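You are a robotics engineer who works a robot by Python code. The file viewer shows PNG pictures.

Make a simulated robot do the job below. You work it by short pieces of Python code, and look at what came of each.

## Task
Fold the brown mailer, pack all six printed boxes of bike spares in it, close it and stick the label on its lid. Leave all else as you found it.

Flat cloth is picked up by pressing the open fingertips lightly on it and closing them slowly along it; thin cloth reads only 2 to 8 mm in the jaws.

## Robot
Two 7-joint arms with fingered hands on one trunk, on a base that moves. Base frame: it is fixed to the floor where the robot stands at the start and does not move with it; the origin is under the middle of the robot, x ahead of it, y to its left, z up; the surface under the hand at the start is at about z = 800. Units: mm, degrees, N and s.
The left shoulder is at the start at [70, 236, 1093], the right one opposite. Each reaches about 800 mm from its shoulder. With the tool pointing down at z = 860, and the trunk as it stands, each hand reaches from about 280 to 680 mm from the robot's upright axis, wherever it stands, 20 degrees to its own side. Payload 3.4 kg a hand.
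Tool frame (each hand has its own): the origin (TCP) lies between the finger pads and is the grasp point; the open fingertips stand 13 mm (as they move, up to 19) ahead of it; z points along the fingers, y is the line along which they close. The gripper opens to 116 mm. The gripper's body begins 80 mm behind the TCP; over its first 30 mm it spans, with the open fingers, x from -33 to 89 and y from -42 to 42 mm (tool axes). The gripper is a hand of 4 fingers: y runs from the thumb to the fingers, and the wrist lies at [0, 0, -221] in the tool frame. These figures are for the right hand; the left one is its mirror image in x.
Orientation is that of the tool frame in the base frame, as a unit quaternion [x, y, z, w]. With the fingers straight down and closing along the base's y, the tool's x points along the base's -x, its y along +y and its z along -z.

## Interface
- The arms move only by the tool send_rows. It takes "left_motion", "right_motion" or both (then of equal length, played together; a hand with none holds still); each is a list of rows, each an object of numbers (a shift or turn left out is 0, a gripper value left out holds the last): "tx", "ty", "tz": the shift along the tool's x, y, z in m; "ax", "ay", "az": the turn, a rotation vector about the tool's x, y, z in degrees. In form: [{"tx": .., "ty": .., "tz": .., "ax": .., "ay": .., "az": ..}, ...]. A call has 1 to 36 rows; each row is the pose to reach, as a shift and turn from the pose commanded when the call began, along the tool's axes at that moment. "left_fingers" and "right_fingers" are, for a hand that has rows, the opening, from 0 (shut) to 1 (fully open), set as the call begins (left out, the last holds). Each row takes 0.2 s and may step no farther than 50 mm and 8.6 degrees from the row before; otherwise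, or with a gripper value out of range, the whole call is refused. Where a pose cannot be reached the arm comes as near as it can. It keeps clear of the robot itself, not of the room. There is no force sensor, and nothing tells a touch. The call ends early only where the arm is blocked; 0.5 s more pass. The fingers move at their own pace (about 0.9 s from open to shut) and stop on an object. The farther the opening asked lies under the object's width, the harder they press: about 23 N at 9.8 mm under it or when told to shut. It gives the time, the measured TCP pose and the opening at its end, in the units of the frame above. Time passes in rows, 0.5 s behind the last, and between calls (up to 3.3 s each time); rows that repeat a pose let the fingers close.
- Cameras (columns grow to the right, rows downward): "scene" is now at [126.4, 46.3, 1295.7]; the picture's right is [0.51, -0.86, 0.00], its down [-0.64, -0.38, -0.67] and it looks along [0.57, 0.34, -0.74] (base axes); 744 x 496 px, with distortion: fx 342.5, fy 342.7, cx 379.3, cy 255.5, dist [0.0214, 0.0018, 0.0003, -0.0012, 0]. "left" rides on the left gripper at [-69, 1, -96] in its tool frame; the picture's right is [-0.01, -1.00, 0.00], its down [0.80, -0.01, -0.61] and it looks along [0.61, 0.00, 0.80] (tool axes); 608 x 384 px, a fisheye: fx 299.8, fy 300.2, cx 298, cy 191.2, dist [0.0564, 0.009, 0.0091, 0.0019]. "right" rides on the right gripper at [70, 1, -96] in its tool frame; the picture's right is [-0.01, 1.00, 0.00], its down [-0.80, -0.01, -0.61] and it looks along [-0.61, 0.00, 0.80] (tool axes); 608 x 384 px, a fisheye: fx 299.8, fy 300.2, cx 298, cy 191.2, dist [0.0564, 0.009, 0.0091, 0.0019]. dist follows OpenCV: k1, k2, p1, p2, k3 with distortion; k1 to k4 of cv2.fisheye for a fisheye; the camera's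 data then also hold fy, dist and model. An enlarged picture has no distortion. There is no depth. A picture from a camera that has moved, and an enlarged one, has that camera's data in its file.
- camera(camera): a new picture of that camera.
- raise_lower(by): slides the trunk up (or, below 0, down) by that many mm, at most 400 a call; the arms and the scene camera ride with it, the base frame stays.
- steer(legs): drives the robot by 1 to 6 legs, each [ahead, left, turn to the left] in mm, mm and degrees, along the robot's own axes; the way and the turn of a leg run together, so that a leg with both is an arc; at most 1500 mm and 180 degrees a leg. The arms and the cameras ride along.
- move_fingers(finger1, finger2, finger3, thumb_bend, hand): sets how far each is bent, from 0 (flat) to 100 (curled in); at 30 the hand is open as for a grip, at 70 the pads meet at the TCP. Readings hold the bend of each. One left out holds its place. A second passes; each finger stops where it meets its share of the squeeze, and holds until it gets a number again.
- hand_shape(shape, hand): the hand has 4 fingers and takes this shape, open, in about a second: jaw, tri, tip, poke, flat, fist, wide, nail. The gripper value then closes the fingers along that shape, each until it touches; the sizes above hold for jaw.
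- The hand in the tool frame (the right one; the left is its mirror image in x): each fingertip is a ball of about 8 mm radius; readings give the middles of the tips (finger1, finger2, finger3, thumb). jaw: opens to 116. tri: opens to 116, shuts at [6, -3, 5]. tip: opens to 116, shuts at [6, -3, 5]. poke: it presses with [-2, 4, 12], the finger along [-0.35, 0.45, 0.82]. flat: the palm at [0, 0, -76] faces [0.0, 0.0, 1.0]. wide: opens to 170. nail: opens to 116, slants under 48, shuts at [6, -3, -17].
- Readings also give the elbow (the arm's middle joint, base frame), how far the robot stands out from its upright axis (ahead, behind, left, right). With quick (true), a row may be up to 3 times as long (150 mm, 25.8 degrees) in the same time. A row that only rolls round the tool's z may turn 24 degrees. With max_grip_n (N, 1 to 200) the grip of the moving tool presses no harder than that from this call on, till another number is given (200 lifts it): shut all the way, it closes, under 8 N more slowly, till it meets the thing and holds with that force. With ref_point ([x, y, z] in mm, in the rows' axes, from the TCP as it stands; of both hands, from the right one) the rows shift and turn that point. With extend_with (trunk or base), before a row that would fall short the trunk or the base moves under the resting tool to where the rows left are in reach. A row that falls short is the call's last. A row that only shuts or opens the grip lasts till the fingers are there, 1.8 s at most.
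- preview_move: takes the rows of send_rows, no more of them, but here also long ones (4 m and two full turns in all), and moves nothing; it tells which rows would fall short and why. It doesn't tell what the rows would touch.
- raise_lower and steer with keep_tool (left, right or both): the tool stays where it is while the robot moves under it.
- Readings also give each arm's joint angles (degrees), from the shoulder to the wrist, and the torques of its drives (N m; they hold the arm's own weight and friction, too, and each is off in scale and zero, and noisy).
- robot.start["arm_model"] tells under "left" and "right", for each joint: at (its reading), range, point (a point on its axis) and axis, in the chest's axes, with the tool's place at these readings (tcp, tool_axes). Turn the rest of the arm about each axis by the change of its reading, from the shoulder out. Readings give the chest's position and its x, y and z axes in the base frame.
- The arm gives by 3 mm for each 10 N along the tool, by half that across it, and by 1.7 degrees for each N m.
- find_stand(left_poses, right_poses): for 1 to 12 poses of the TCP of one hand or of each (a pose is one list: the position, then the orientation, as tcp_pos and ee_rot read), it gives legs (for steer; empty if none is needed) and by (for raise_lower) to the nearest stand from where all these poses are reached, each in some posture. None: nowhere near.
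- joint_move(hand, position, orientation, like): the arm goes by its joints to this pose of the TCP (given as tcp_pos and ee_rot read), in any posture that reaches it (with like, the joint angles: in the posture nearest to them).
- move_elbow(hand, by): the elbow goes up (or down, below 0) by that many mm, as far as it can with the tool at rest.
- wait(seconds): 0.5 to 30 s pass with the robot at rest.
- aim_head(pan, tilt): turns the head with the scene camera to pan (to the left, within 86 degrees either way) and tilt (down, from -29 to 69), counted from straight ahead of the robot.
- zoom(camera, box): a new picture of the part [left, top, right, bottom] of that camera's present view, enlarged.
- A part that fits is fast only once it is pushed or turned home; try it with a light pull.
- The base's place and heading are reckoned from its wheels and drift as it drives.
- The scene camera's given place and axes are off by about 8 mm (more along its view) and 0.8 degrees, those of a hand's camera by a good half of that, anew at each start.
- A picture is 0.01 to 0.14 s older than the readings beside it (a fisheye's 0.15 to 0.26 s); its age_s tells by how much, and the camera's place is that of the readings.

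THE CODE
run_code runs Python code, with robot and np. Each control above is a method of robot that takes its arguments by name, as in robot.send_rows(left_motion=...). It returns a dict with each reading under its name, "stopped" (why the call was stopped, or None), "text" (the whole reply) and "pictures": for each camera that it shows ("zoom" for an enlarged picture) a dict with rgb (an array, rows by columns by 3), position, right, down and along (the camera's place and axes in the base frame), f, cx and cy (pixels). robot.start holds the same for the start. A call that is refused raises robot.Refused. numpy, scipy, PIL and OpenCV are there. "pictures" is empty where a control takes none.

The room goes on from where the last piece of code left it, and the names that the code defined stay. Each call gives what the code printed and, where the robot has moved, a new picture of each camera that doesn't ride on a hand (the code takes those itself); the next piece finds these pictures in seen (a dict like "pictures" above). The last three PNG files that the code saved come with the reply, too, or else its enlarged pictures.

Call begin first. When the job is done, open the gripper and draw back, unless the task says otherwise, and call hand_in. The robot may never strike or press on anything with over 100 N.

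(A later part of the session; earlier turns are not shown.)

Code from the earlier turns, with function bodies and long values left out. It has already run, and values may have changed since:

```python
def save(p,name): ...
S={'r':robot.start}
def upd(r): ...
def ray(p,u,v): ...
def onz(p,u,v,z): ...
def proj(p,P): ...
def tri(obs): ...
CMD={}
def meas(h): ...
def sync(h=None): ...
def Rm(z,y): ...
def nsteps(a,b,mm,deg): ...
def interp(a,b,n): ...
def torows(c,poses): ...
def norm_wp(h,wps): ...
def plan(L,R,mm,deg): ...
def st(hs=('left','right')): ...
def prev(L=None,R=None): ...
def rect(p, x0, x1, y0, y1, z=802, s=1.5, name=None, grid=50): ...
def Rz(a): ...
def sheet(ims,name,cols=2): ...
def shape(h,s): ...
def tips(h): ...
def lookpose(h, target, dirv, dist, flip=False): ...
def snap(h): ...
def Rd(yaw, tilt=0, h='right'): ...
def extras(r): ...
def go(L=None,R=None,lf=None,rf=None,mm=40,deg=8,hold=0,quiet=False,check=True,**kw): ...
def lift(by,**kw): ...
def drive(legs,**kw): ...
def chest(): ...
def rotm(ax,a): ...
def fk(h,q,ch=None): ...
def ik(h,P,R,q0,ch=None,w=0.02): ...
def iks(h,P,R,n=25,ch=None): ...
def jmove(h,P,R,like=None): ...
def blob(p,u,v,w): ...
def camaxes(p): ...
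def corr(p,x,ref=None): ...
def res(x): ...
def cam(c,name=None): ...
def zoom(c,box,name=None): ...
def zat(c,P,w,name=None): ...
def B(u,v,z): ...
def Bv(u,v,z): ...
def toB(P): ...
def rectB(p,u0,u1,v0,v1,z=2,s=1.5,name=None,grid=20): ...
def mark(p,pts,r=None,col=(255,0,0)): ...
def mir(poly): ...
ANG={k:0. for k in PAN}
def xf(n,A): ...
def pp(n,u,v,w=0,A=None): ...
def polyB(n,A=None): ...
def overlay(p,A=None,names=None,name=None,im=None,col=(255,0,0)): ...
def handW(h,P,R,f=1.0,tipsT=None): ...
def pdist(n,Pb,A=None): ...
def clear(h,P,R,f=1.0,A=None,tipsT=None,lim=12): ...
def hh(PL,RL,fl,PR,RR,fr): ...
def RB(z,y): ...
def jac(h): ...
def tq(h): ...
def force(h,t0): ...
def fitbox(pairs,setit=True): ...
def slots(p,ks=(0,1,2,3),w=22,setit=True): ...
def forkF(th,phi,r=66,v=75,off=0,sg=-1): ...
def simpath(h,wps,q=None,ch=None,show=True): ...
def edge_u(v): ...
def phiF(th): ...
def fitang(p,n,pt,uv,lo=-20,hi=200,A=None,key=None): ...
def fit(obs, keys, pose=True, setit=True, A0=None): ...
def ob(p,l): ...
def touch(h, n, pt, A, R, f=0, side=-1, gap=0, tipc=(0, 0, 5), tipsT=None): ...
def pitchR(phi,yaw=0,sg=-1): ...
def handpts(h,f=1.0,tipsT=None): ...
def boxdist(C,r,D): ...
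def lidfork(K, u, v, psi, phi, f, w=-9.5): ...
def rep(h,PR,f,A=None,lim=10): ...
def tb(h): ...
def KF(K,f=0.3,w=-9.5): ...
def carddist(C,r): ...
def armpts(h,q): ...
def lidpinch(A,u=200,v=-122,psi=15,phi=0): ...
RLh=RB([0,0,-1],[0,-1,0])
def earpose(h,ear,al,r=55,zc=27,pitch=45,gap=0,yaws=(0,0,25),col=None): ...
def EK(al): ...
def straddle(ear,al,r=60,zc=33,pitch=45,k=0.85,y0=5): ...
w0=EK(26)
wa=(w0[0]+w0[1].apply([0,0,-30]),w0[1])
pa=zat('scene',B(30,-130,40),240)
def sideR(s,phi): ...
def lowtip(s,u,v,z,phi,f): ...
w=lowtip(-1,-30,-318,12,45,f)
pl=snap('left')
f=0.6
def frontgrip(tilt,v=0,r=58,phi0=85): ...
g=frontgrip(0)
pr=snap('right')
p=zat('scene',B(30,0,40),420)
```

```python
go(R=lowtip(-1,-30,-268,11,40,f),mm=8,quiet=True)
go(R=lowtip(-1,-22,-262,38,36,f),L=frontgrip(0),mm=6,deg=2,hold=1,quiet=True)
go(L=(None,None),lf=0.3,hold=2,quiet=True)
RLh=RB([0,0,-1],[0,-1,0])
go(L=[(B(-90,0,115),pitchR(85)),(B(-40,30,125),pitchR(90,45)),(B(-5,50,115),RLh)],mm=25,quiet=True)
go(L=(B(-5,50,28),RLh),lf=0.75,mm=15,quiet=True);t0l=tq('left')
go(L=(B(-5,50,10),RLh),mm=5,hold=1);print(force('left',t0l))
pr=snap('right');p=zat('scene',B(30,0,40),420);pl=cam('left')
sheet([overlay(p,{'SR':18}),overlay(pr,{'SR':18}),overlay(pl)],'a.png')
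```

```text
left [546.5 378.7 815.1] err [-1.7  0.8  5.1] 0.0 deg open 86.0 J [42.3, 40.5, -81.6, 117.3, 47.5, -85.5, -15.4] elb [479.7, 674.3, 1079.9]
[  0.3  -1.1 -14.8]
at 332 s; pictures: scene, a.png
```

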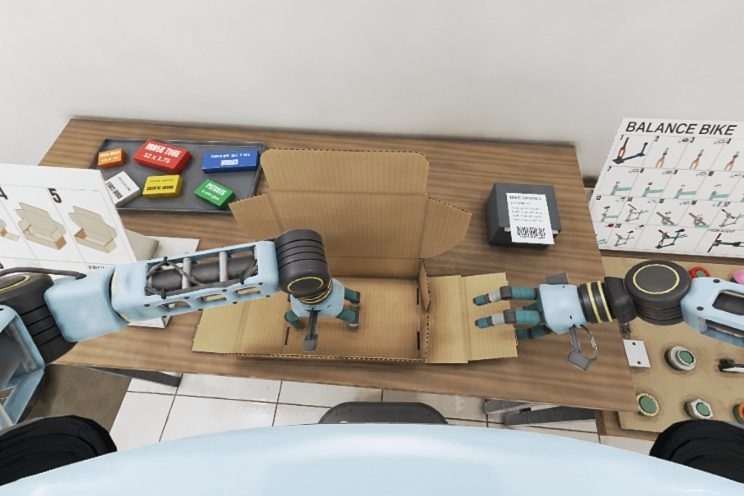

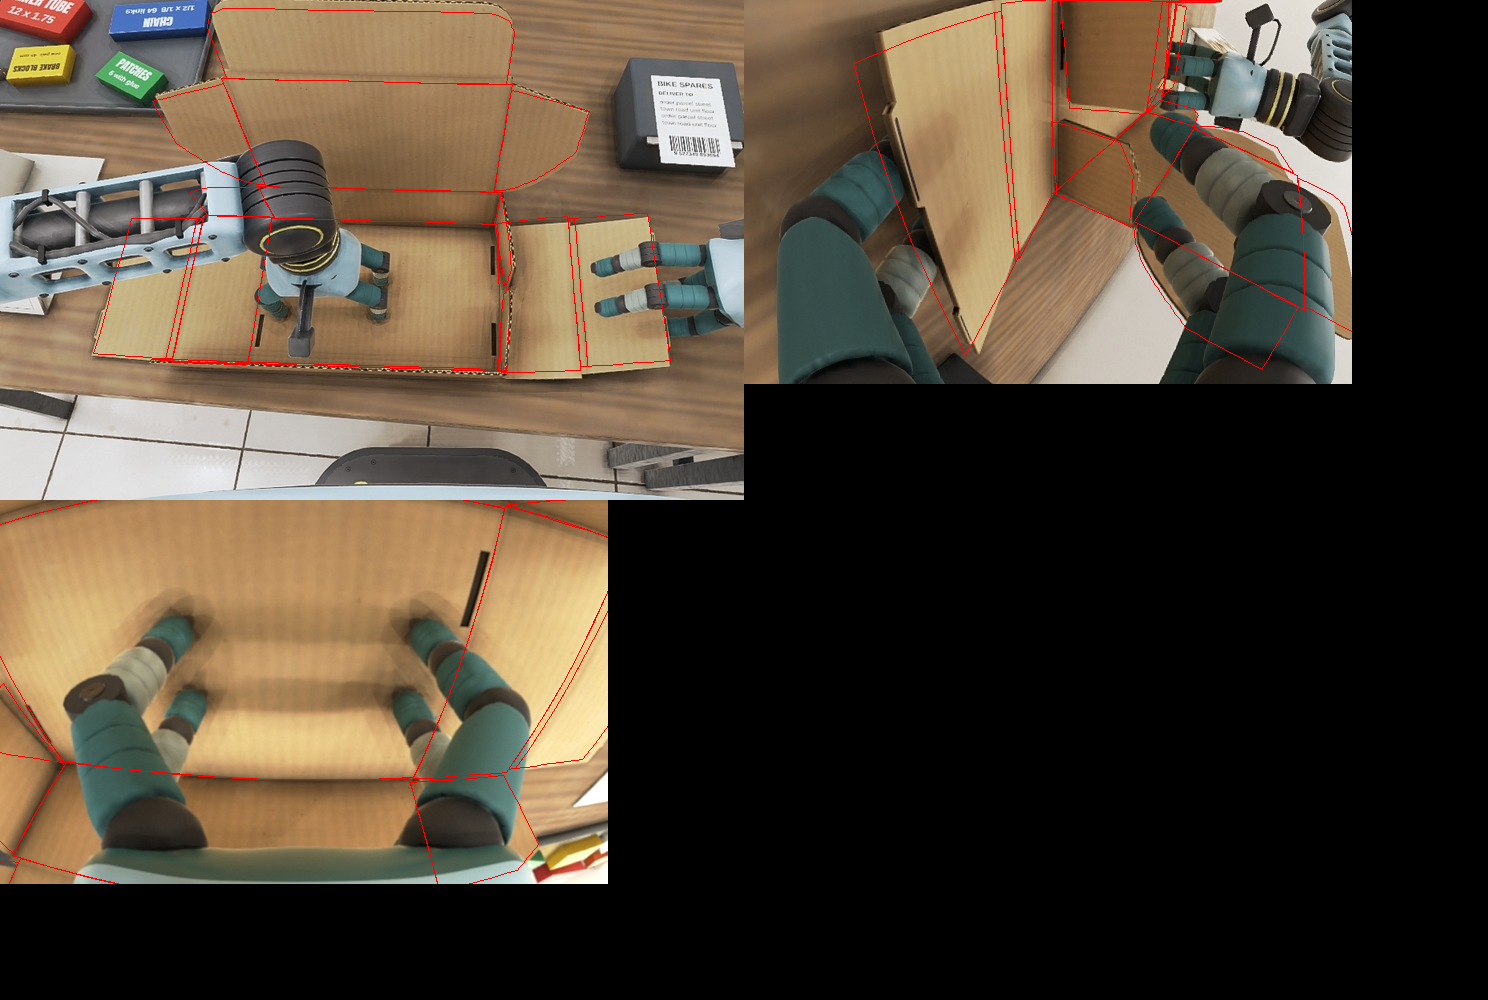

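```python
slots(p,(0,1,2),w=16)
def sideA(s,S_,b):
    n='L' if s>0 else 'R';return {'S'+n:S_,'T'+n:b/2,'I'+n:b/2}
def push1(s,S_,b,phi,u=0,r=48,f=0.6):
    n='L' if s>0 else 'R';c=pp('I'+n,u,s*(216+r),-9.5,sideA(s,S_,b));return lowtip(s,*c,phi,f)
P1=np.array([(15,10,36,-15),(25,16,32,-5),(40,22,28,0),(55,28,28,0),(70,35,30,0),(85,45,33,0),(90,55,35,0)],float)
def PH1(s,S_): 
    b,phi,u=[np.interp(S_,P1[:,0],P1[:,i]) for i in(1,2,3)];return push1(s,S_,b,phi,u),sideA(s,S_,b)
for S_ in (15,25,40,55,70,85,90):
    w,A=PH1(-1,S_);print(S_,toB(w[0]),rep('right',w,0.6,A),round(hh(*CMD['left'],0.75,*w,0.6)))
go(R=[PH1(-1,S_)[0] for S_ in range(15,56,5)],mm=8,deg=4,hold=1)
A=PH1(-1,55)[1]
pr=snap('right');p=zat('scene',B(10,-130,60),260);pl=cam('left')
sheet([overlay(p,A),overlay(pr,A)],'a.png')
```

```text
box [544.8 328.4] -7.18 res [0.2 0.2 0. ]
15 [ -15.  -239.3   73.6] ({'table': 28.0, 'IR': (-0.0, 17)}, 'disp 104') 190
25 [  -5.  -231.5  102. ] ({'table': 55.0, 'IR': (-0.0, 17)}, 'disp 109') 194
40 [  -0.  -210.2  135.8] ({'table': 87.6, 'IR': (0.0, 17)}, 'disp 108') 187
55 [  -0.  -177.4  159.4] ({'table': 111.2, 'IR': (0.0, 17)}, 'disp 119') 150
70 [  -0.  -137.   171.1] ({'table': 123.6, 'IR': (-0.0, 17)}, 'disp 138') 108
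85 [ -0.  -92.1 168.4] ({'table': 121.8, 'IR': (-0.0, 17)}, 'disp 163') 63
90 [ -0.  -72.4 160. ] ({'table': 114.0, 'IR': (0.0, 17)}, 'disp 173') 46
right [519.8 152.7 959.7] err [-2.8  0.4  0.3] 0.4 deg open 68.9 J [25.2, 82.6, -60.9, 127.1, 134.4, -36.1, -91.1] elb [273.6, -206.6, 1197.3]
at 337 s; pictures: scene, a.png
```

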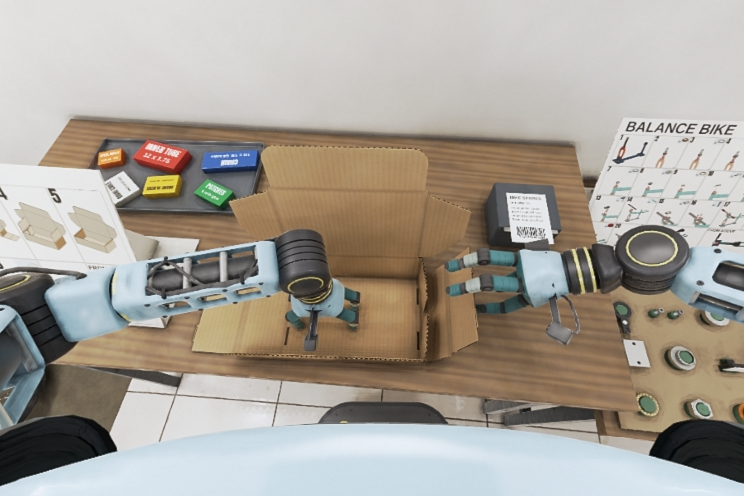

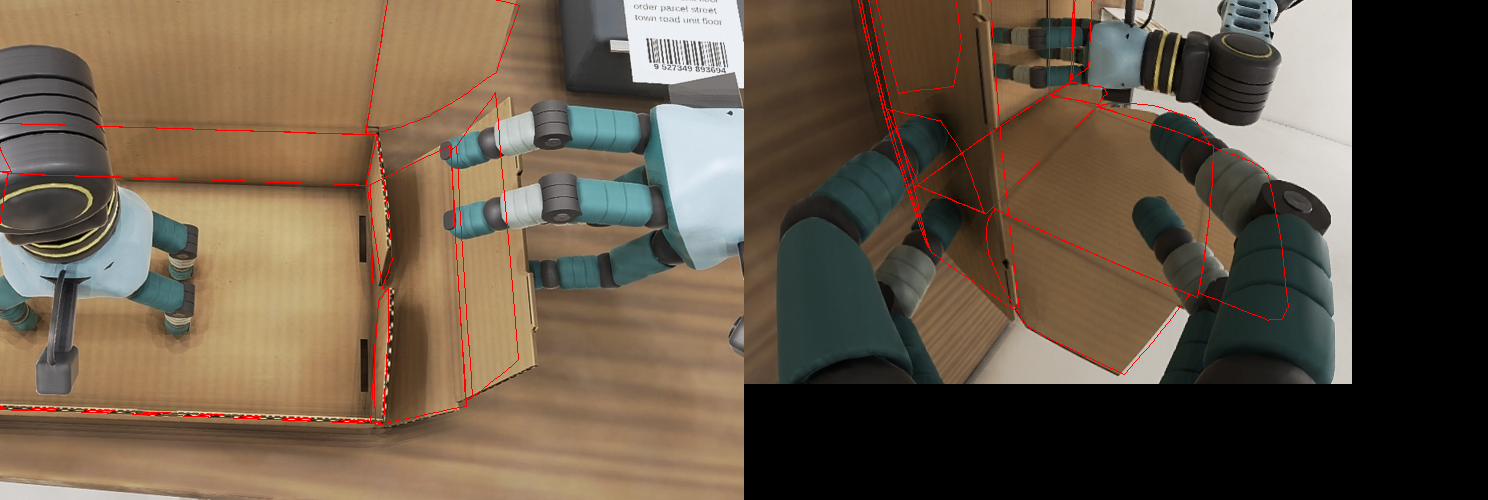

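```python
go(R=[PH1(-1,S_)[0] for S_ in (60,65,70,75,80,85,88,90)],mm=7,deg=4,hold=1)
A=PH1(-1,90)[1]
pr=snap('right');p=zat('scene',B(10,-100,80),260);pl=cam('left')
sheet([overlay(p,A),overlay(pr,A),overlay(pl,A)],'a.png')
```

```text
right [534.4 255.7 960.1] err [-1.3 -0.8  0.1] 0.3 deg open 68.7 J [42.3, 62.5, -74.2, 131.3, 86.8, -34.5, -38.3] elb [351.7, -176.2, 1139.9]
at 342 s; pictures: scene, a.png
```

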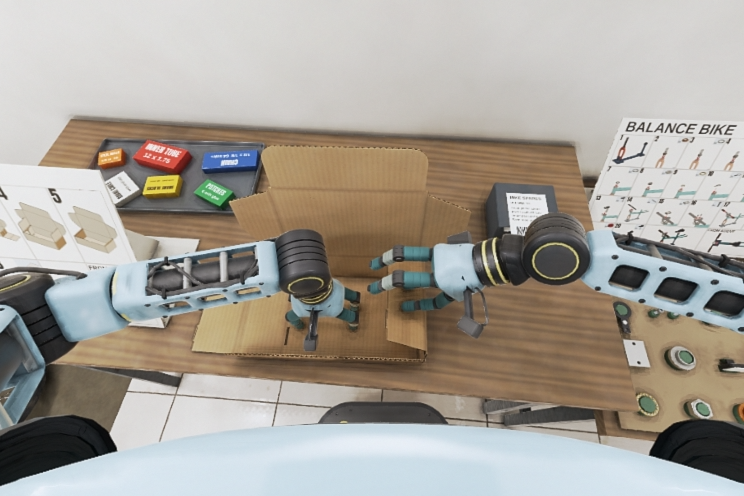

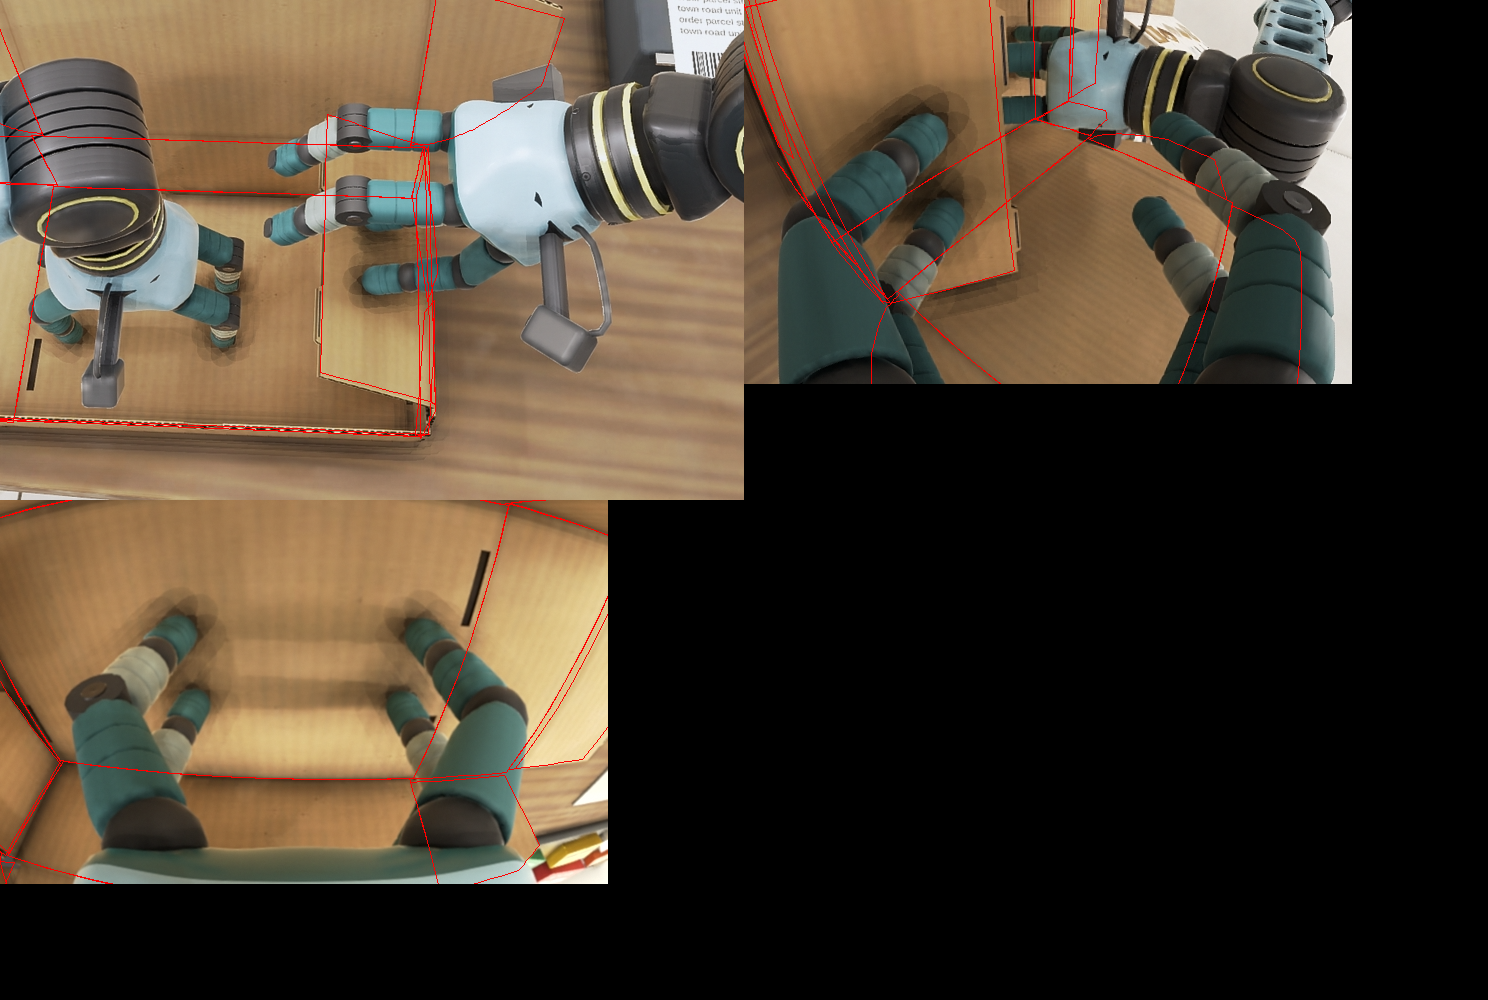

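```python
def two(s,S_,b,r1,r2,gap=1.0,u=0):
    n='L' if s>0 else 'R';A=sideA(s,S_,b)
    a=pp('S'+n,u,s*(130+r1),-9.5-gap,A);c=pp('I'+n,u,s*(216+r2),-9.5,A);d=c-a;D=np.linalg.norm(d)
    phi=np.degrees(np.arctan2(-s*d[1],d[2]));R=sideR(s,phi)
    return (B(*((a+c)/2))-R.apply([0,0,5]),R),(D/2-8)/58,phi,A
def uptip(s,S_,b,r2,phi,f,gap=0,u=0):
    n='L' if s>0 else 'R';A=sideA(s,S_,b);c=pp('I'+n,u,s*(216+r2),-9.5-gap,A);R=sideR(s,phi)
    return (B(*c)-R.apply([0,8+58*f,5]),R),A
def TW(s,b): return two(s,90,b,np.interp(b,[55,130,180],[46,42,28]),np.interp(b,[55,130,180],[50,50,52]),np.interp(b,[55,110],[3,1]))
for b in (55,70,85,100,115,130,145,160,172,180):
    w,f_,phi,A=TW(-1,b);print(b,'f%.2f phi%.0f'%(f_,phi),toB(w[0]),rep('right',w,f_,A,lim=8),round(hh(*CMD['left'],0.75,*w,f_)))
go(R=[PH1(-1,S_)[0] for S_ in (85,78,70,62,55,48,42)],mm=12,deg=5,hold=1,quiet=True)
p=zat('scene',B(10,-130,60),260);pr=snap('right')
sheet([overlay(p,sideA(-1,57,20)),overlay(pr,sideA(-1,57,20))],'a.png')
```

```text
55 f0.65 phi34 [   0.  -121.    88.1] ({'table': 39.5, 'eFR': (1.5, 17), 'eKR': (-1.4, 39), 'SR': (3.0, 17), 'IR': (0.0, 28)}, 'disp 114') 89
70 f0.63 phi42 [  -0.  -115.8   82.8] ({'table': 38.7, 'eFR': (1.0, 17), 'eKR': (-1.9, 39), 'SR': (2.5, 17), 'IR': (-0.0, 6)}, 'disp 124') 75
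85 f0.59 phi51 [   0.  -112.    76.6] ({'table': 37.9, 'eFR': (0.5, 17), 'eKR': (-2.4, 39), 'SR': (1.9, 17), 'IR': (-0.0, 6)}, 'disp 133') 63
100 f0.54 phi59 [  -0.  -109.9   69.7] ({'table': 37.1, 'eFR': (-0.1, 17), 'eKR': (-3.0, 39), 'SR': (1.4, 39), 'IR': (0.0, 6)}, 'disp 138') 54
115 f0.48 phi67 [  -0.  -109.6   62.6] ({'table': 36.3, 'eFR': (-0.4, 17), 'eKR': (-3.3, 39), 'SR': (1.0, 17), 'IR': (-0.0, 6)}, 'disp 140') 51
130 f0.41 phi76 [   0.  -111.1   55.9] ({'table': 35.5, 'eFR': (-0.4, 17), 'eKR': (-3.3, 39), 'SR': (1.0, 17), 'IR': (0.0, 6)}, 'disp 142') 52
145 f0.33 phi82 [  -0.  -114.2   47.9] ({'table': 31.3, 'eFR': (-0.4, 17), 'eKR': (-3.3, 39), 'SR': (1.0, 17), 'IR': (-0.0, 6)}, 'disp 144') 52
160 f0.24 phi88 [  -0.  -118.8   41. ] ({'table': 27.1, 'eFR': (-0.3, 17), 'eKR': (-3.3, 39), 'SR': (1.0, 17), 'IR': (0.0, 28)}, 'disp 145') 50
172 f0.16 phi91 [   0.  -123.4   36.4] ({'table': 23.1, 'eFR': (-0.3, 17), 'eKR': (-3.3, 39), 'SR': (1.0, 17), 'IR': (-0.0, 6)}, 'disp 145') 52
180 f0.09 phi92 [  -0.  -126.8   34. ] ({'table': 20.5, 'eFR': (-0.2, 17), 'eKR': (-3.3, 39), 'SR': (1.0, 17), 'IR': (-0.0, 6)}, 'disp 145') 56
at 346 s; pictures: scene, a.png
```

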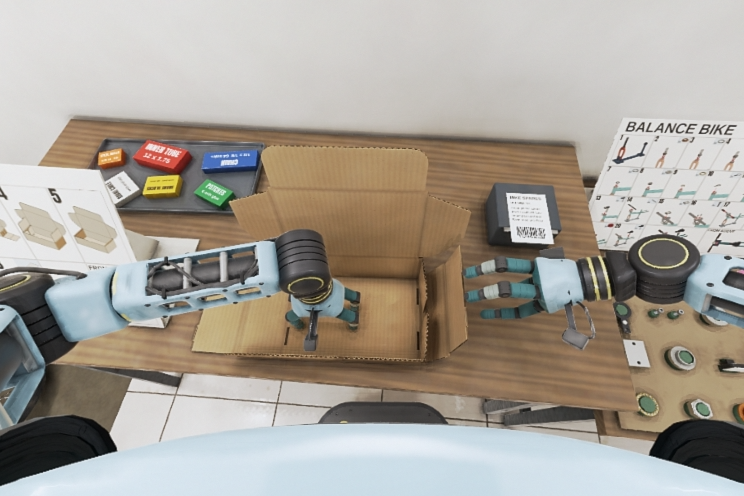

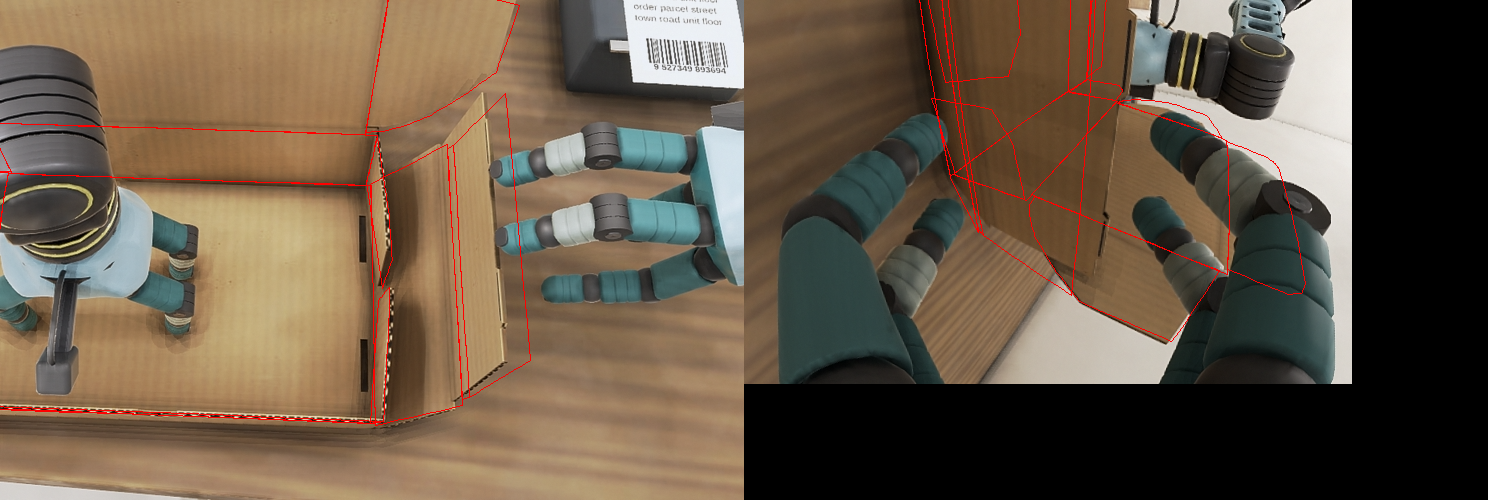

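```python
f=0.65
wa,_=uptip(-1,58,30,50,15,f,gap=25)
seq=[uptip(-1,S_,b,50,phi,f) for S_,b,phi in((58,30,15),(66,35,17),(74,41,21),(82,48,27))]
print(rep('right',wa,f,sideA(-1,58,30)),[rep('right',w,f,A) for w,A in seq])
go(R=[(CMD['right'][0]+Bv(0,-45,0),None),wa],rf=f,mm=15,quiet=True)
go(R=[w for w,A in seq]+[TW(-1,55)[0]],mm=6,deg=3,quiet=True)
go(R=TW(-1,68)[0],mm=4,deg=3,quiet=True)
for b in (85,100):
    w,f_,phi,A=TW(-1,b);go(R=w,rf=f_,mm=5,deg=4,quiet=True);print(b,S['r']['right_opening'],f_*116,tb('right')[:,1:].ravel())
pr=snap('right');p=zat('scene',B(10,-100,60),260);pl=cam('left')
sheet([overlay(p,A),overlay(pr,A),overlay(pl,A)],'a.png')
```

```text
({'table': 27.7}, 'disp 79') [({'table': 28.5, 'IR': (0.0, 6)}, 'disp 80'), ({'table': 36.1, 'IR': (0.0, 6)}, 'disp 85'), ({'table': 40.4, 'IR': (0.0, 6)}, 'disp 91'), ({'table': 41.4, 'SR': (9.3, 39), 'IR': (-0.0, 6)}, 'disp 100')]
85 70.5 68.33092063883937 [ -76.3  100.3  -76.2  100.3 -142.6   46.3 -142.2   46.4]
100 62.7 62.42644201914396 [ -74.1   85.7  -73.6   85.1 -140.5   44.3 -140.6   44. ]
at 358 s; pictures: scene, a.png
```

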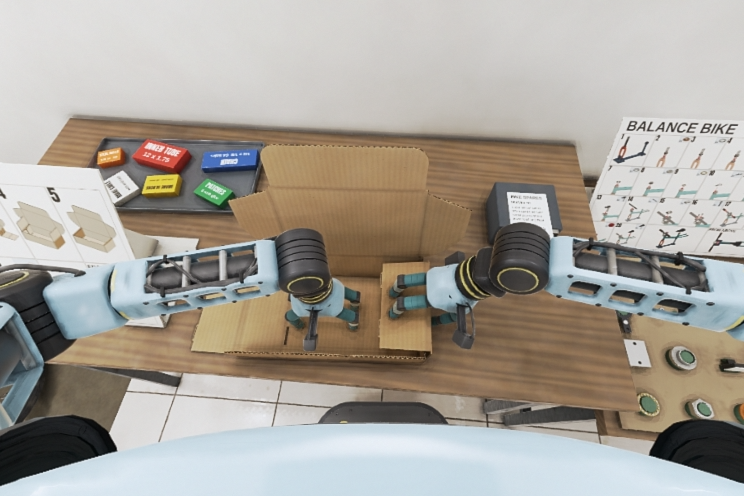

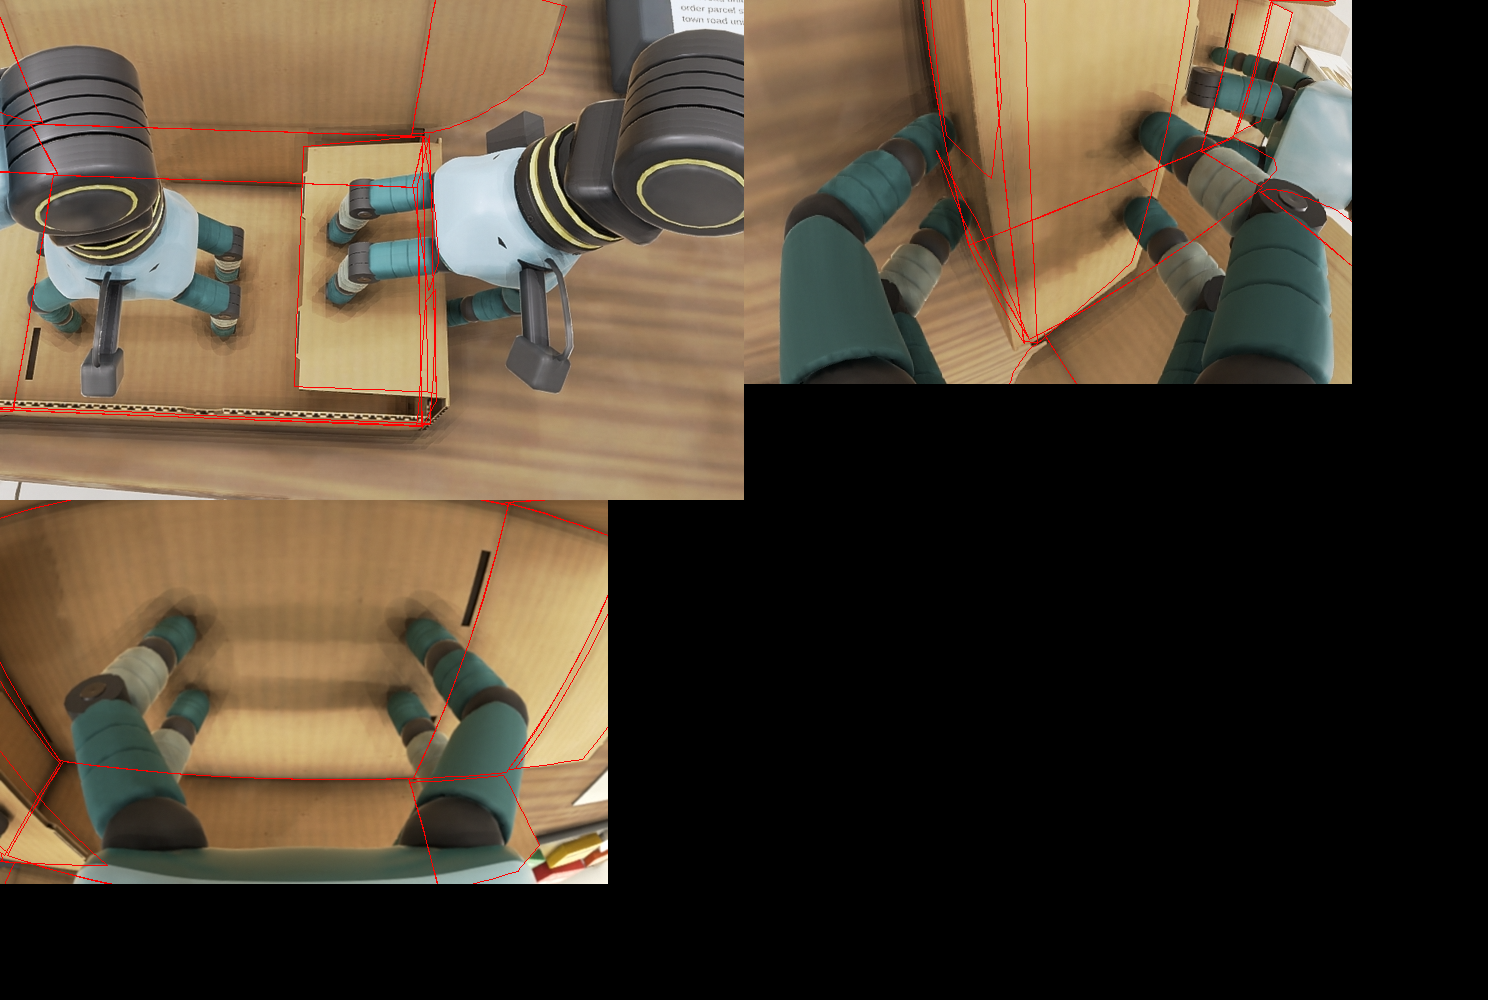

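```python
def TW(s,b,g=-1.5): return two(s,90,b,np.interp(b,[55,130,180],[46,42,28]),np.interp(b,[55,130,180],[50,50,52]),g)
t0r=tq('right')
for b in (112,124,135,145):
    w,f_,phi,A=TW(-1,b);go(R=w,rf=f_,mm=4,deg=4,quiet=True);print(b,S['r']['right_opening'],round(f_*116,1),tb('right')[:,1:].ravel(),force('right',t0r))
pr=snap('right');p=zat('scene',B(10,-100,60),260);pl=cam('left')
sheet([overlay(p,A),overlay(pr,A),overlay(pl,A)],'a.png')
```

```text
112 47.3 54.4 [ -79.7   71.5  -80.8   71.9 -136.1   45.9 -135.7   44.9] [2.2 3.4 1. ]
124 48.4 48.1 [ -77.8   64.4  -78.9   64.3 -138.1   45.2 -137.6   44.6] [ 1.6  1.6 -2.6]
135 39.2 42.0 [ -85.5   55.1  -85.3   54.7 -136.7   44.2 -137.9   44.2] [ 2.8  3.7 -2.7]
145 32.2 36.0 [ -95.    48.3  -94.7   48.3 -136.4   41.5 -137.7   41.2] [ 1.8  5.6 -5.3]
at 363 s; pictures: scene, a.png
```

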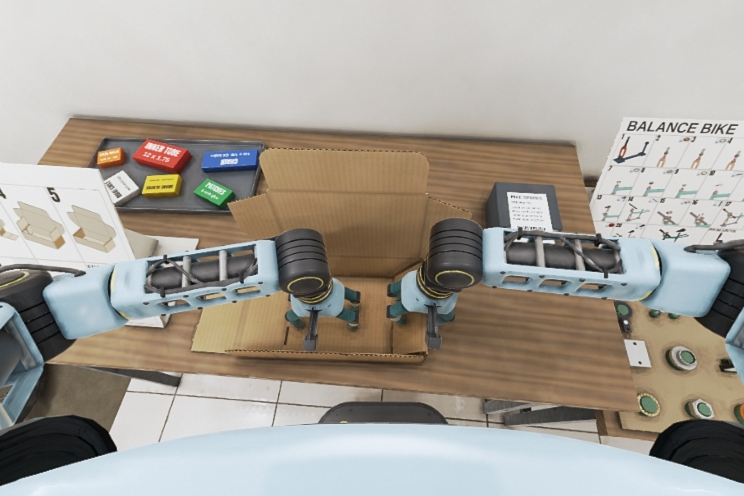

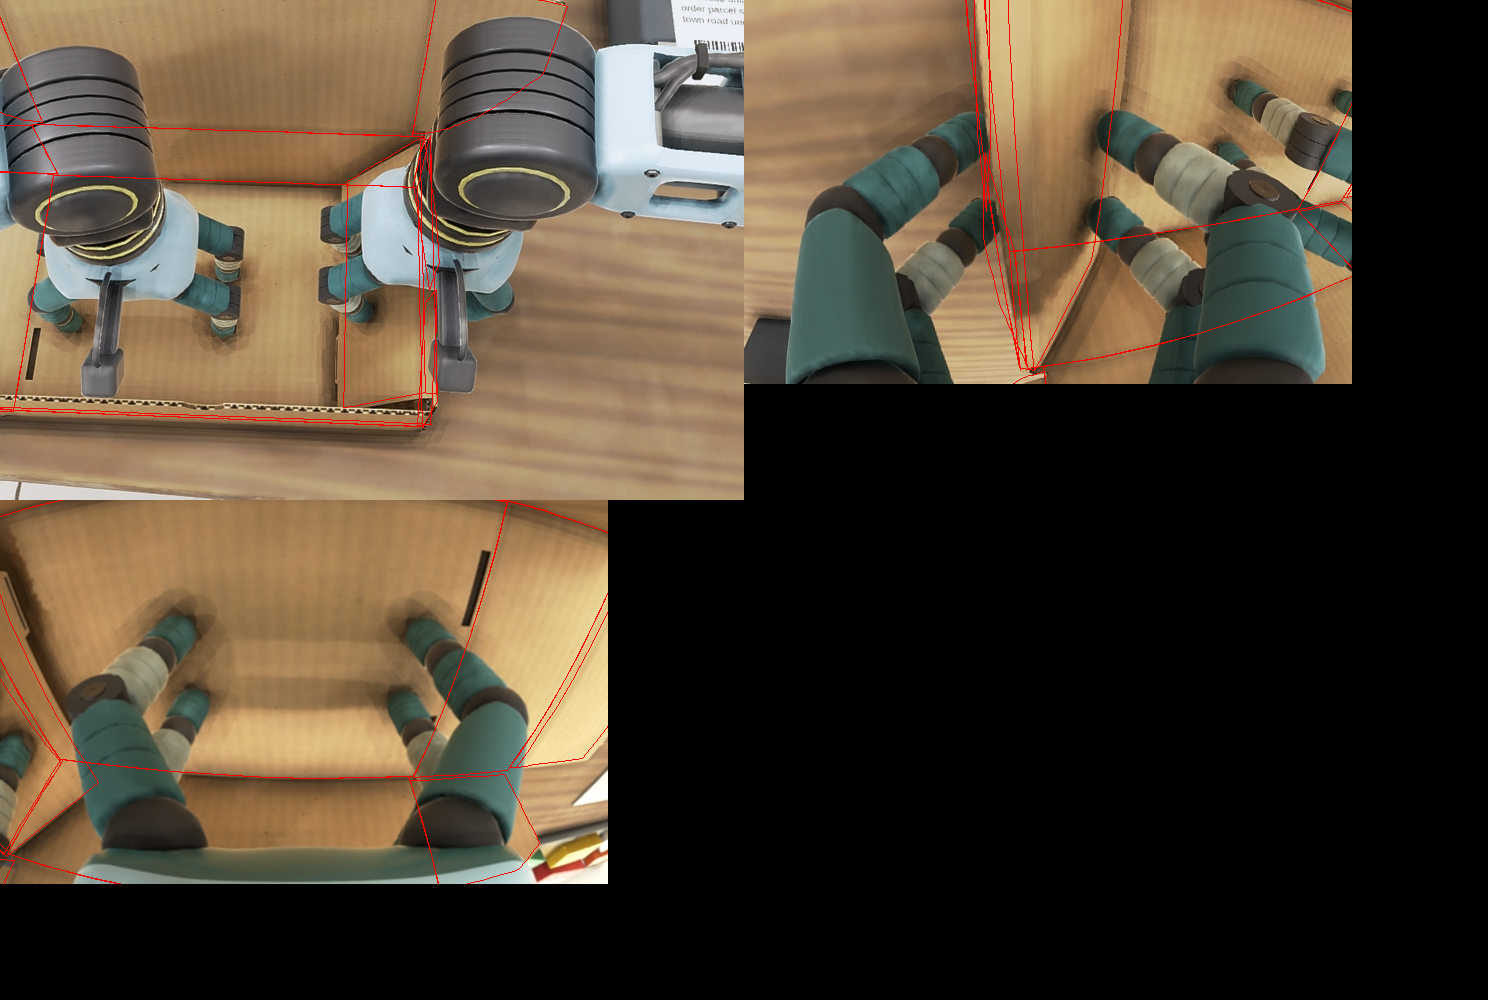

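```python
for b,g in ((155,-1),(164,-1),(172,-0.5),(180,-0.5)):
    w,f_,phi,A=TW(-1,b,g);go(R=w,rf=f_,mm=4,deg=4,quiet=True);print(b,S['r']['right_opening'],round(f_*116,1),tb('right')[:,1:].ravel(),force('right',t0r))
go(R=(None,None),rf=0,hold=3,quiet=True);print(S['r']['right_opening'],tb('right')[:,1:].ravel(),force('right',t0r))
pr=snap('right');p=zat('scene',B(10,-100,60),260);pl=cam('left')
sheet([overlay(p,A),overlay(pr,A),overlay(pl,A)],'a.png')
```

```text
155 27.4 29.6 [ -98.6   43.1 -100.1   43.1 -135.2   39.2 -135.2   40. ] [ 2.7  5.4 -3.2]
164 26.6 22.7 [-102.    38.1 -102.7   37.6 -135.3   36.9 -136.3   37.1] [-1.   1.5 -7. ]
172 26.6 16.6 [-103.8   37.7 -103.8   37.7 -135.2   37.8 -135.2   37.3] [ -2.6  -5.  -13.2]
180 26.2 9.5 [-103.5   39.  -104.8   38.4 -136.1   38.9 -136.2   38.3] [ -2.6 -12.1 -14.3]
26.2 [-103.5   39.  -104.8   38.4 -136.2   38.9 -136.2   38.3] [ -2.7 -13.5 -14.7]
at 369 s; pictures: scene, a.png
```

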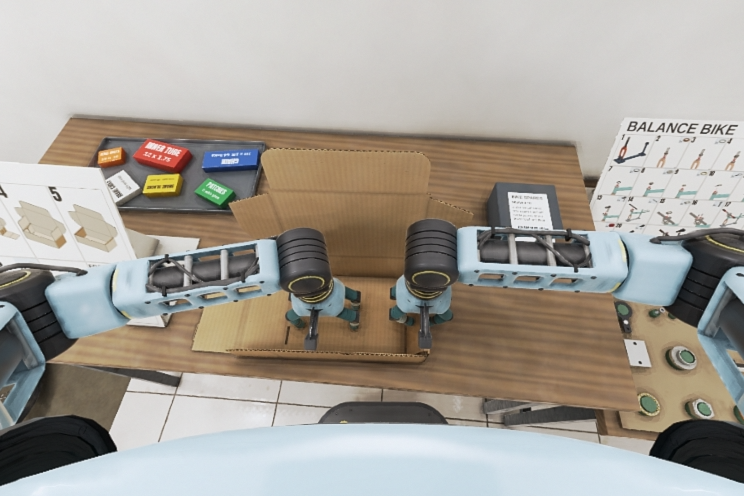

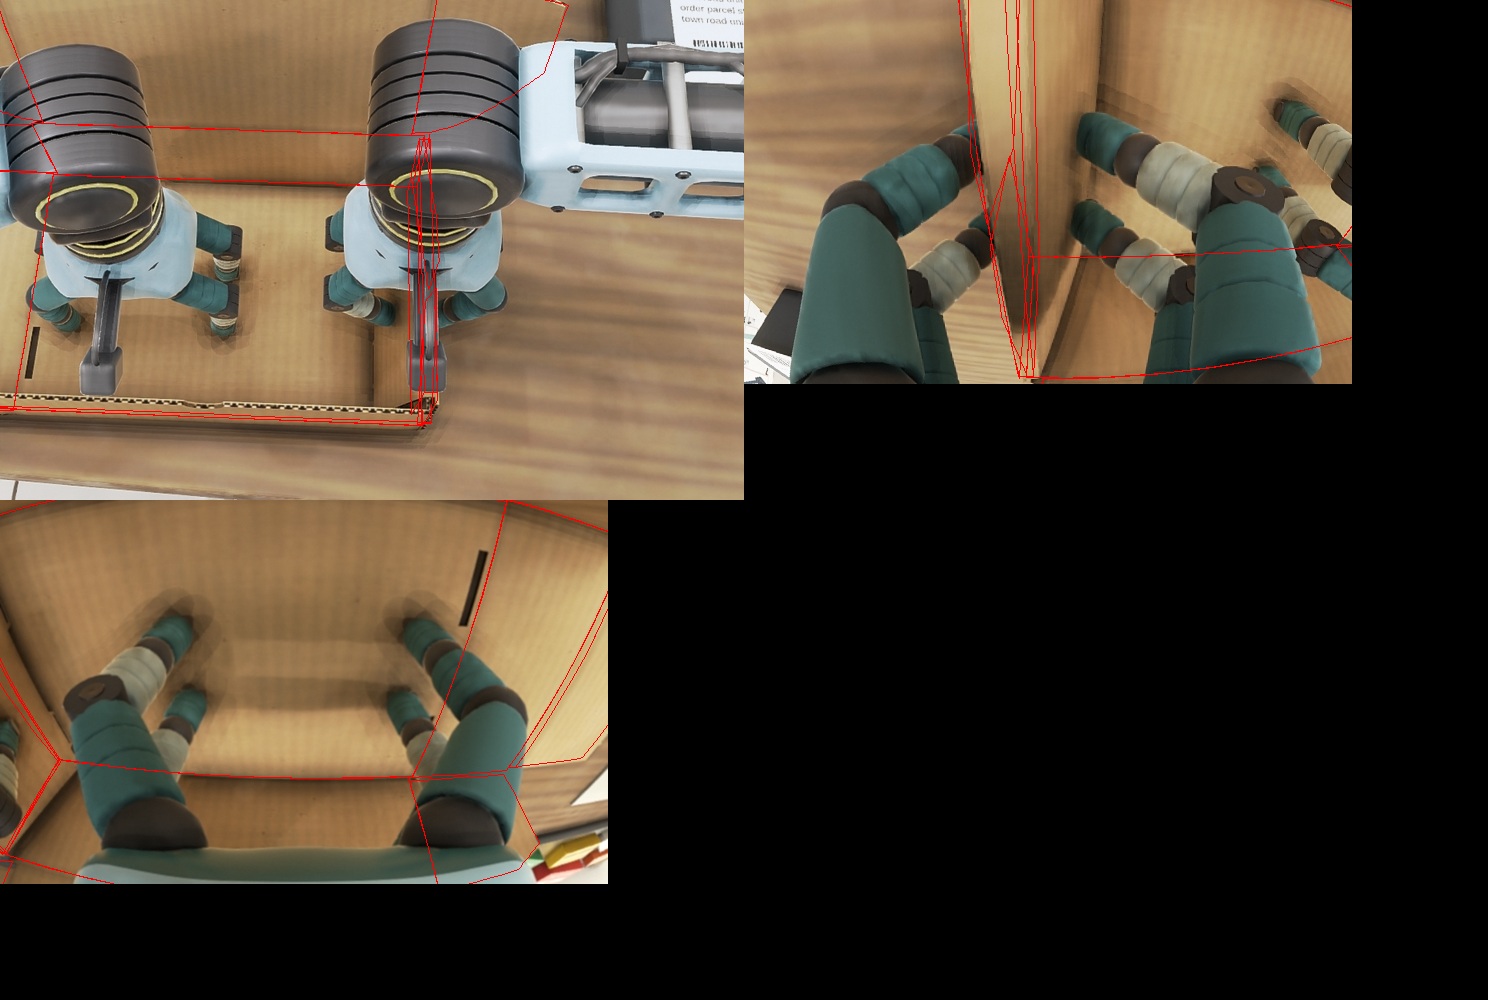

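```python
P,R=CMD['right']
go(R=(P+Bv(0,3.5,4),R),mm=2,hold=2,quiet=True);print(S['r']['right_opening'],tb('right')[:,1:].ravel(),force('right',t0r))
a=zat('scene',B(-60,-115,40),70);b=zat('left',B(20,-110,10),150);c=zat('right',B(60,-115,60),130);d=zat('right',B(-40,-110,20),160)
sheet([a,b,c,d],'a.png')
```

```text
21.5 [-113.8   36.9 -114.6   37.2 -133.8   36.5 -133.2   36.4] [2.5 3.  0.4]
at 370 s; pictures: scene, a.png
```

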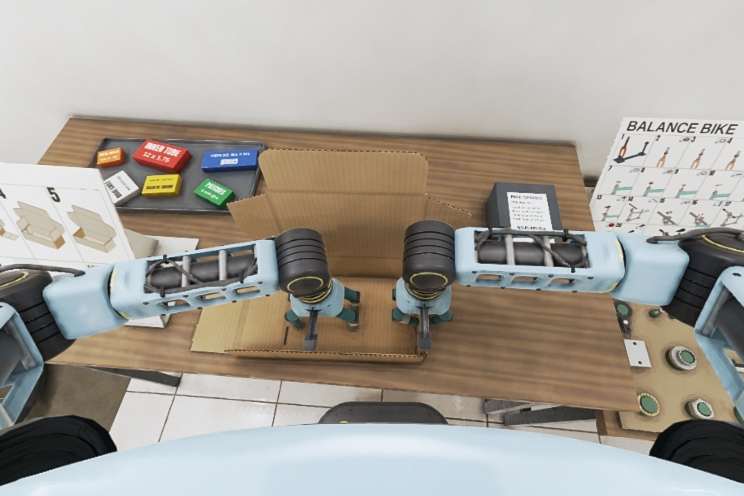

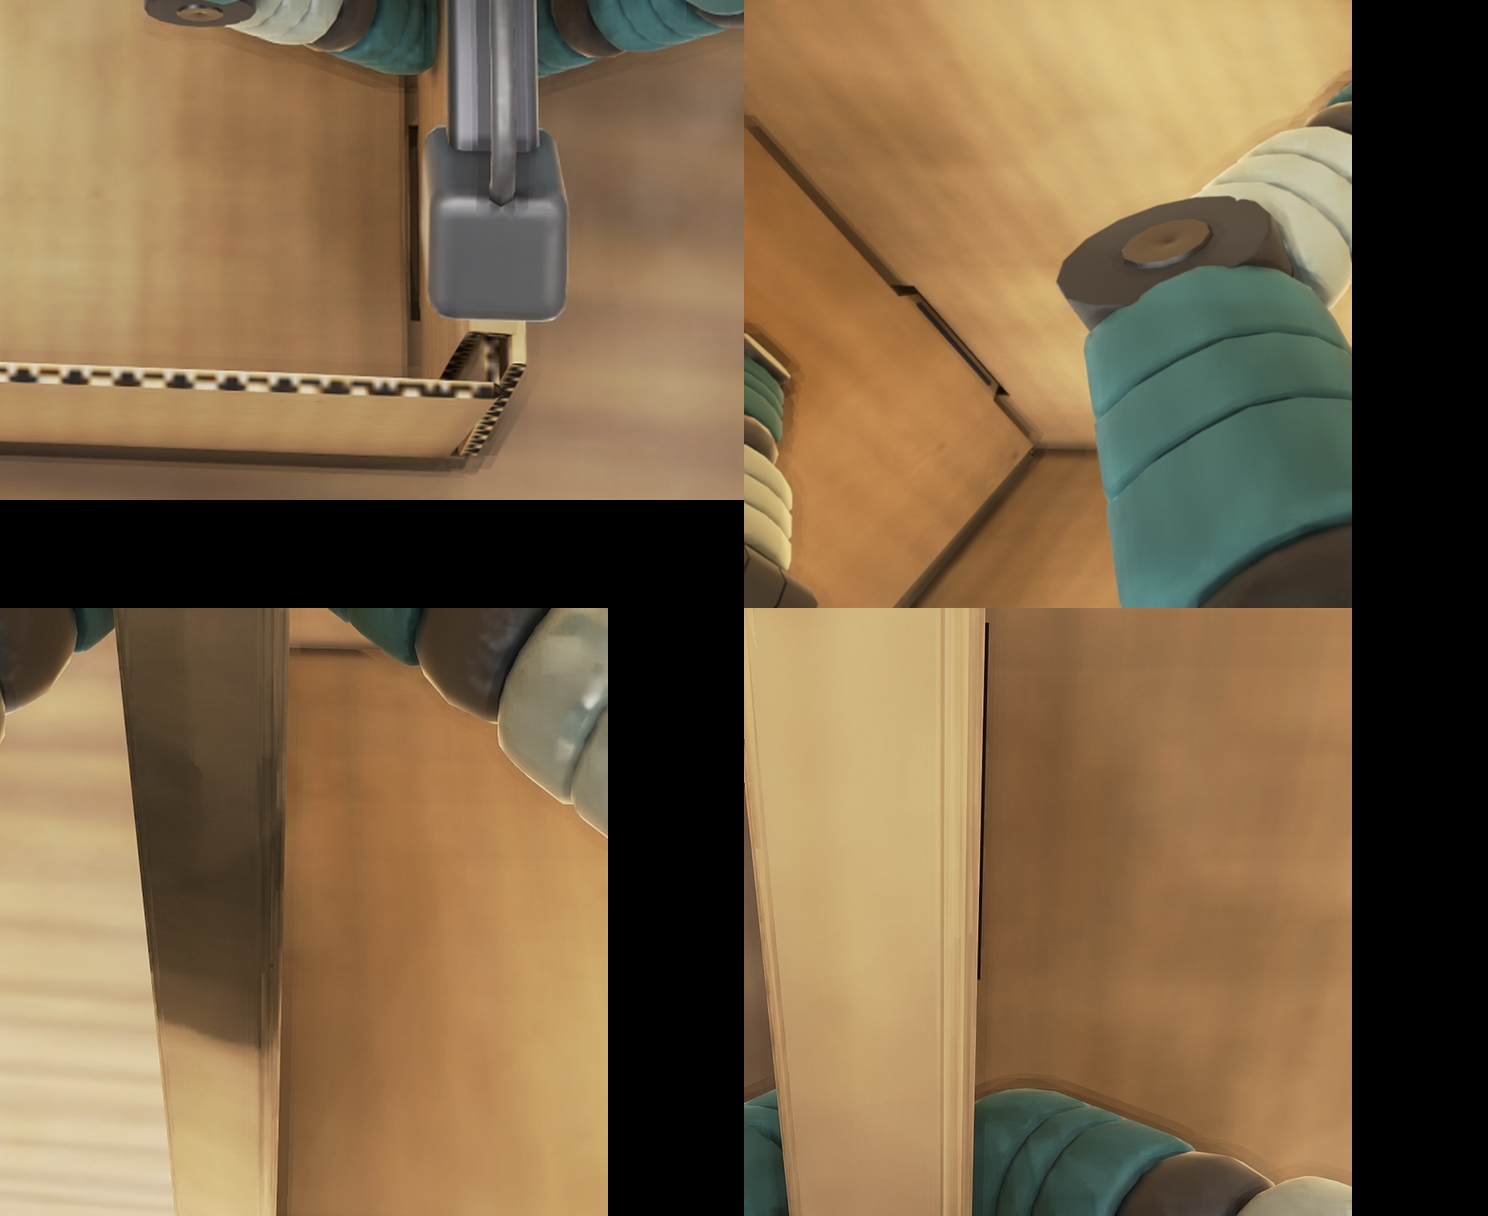

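```python
P,R=CMD['right']
go(R=(P+Bv(0,-1.5,-2),R),mm=2,hold=2,quiet=True);print(S['r']['right_opening'],tb('right')[:,1:].ravel(),force('right',t0r))
go(R=(None,None),rf=0.2,hold=3,quiet=True)
b=zat('left',B(20,-110,10),150)
go(R=(None,None),rf=0.45,hold=3,quiet=True)
go(R=(B(0,-135,130),sideR(-1,80)),mm=15,quiet=True)
a=zat('scene',B(0,-115,40),160);c=zat('left',B(20,-110,10),150);d=cam('right')
sheet([a,b,c,d],'a.png')
```

```text
21.7 [-114.1   36.6 -114.9   36.9 -134.    37.4 -133.4   37.3] [ 1.7  0.4 -4.3]
at 376 s; pictures: scene, a.png
```

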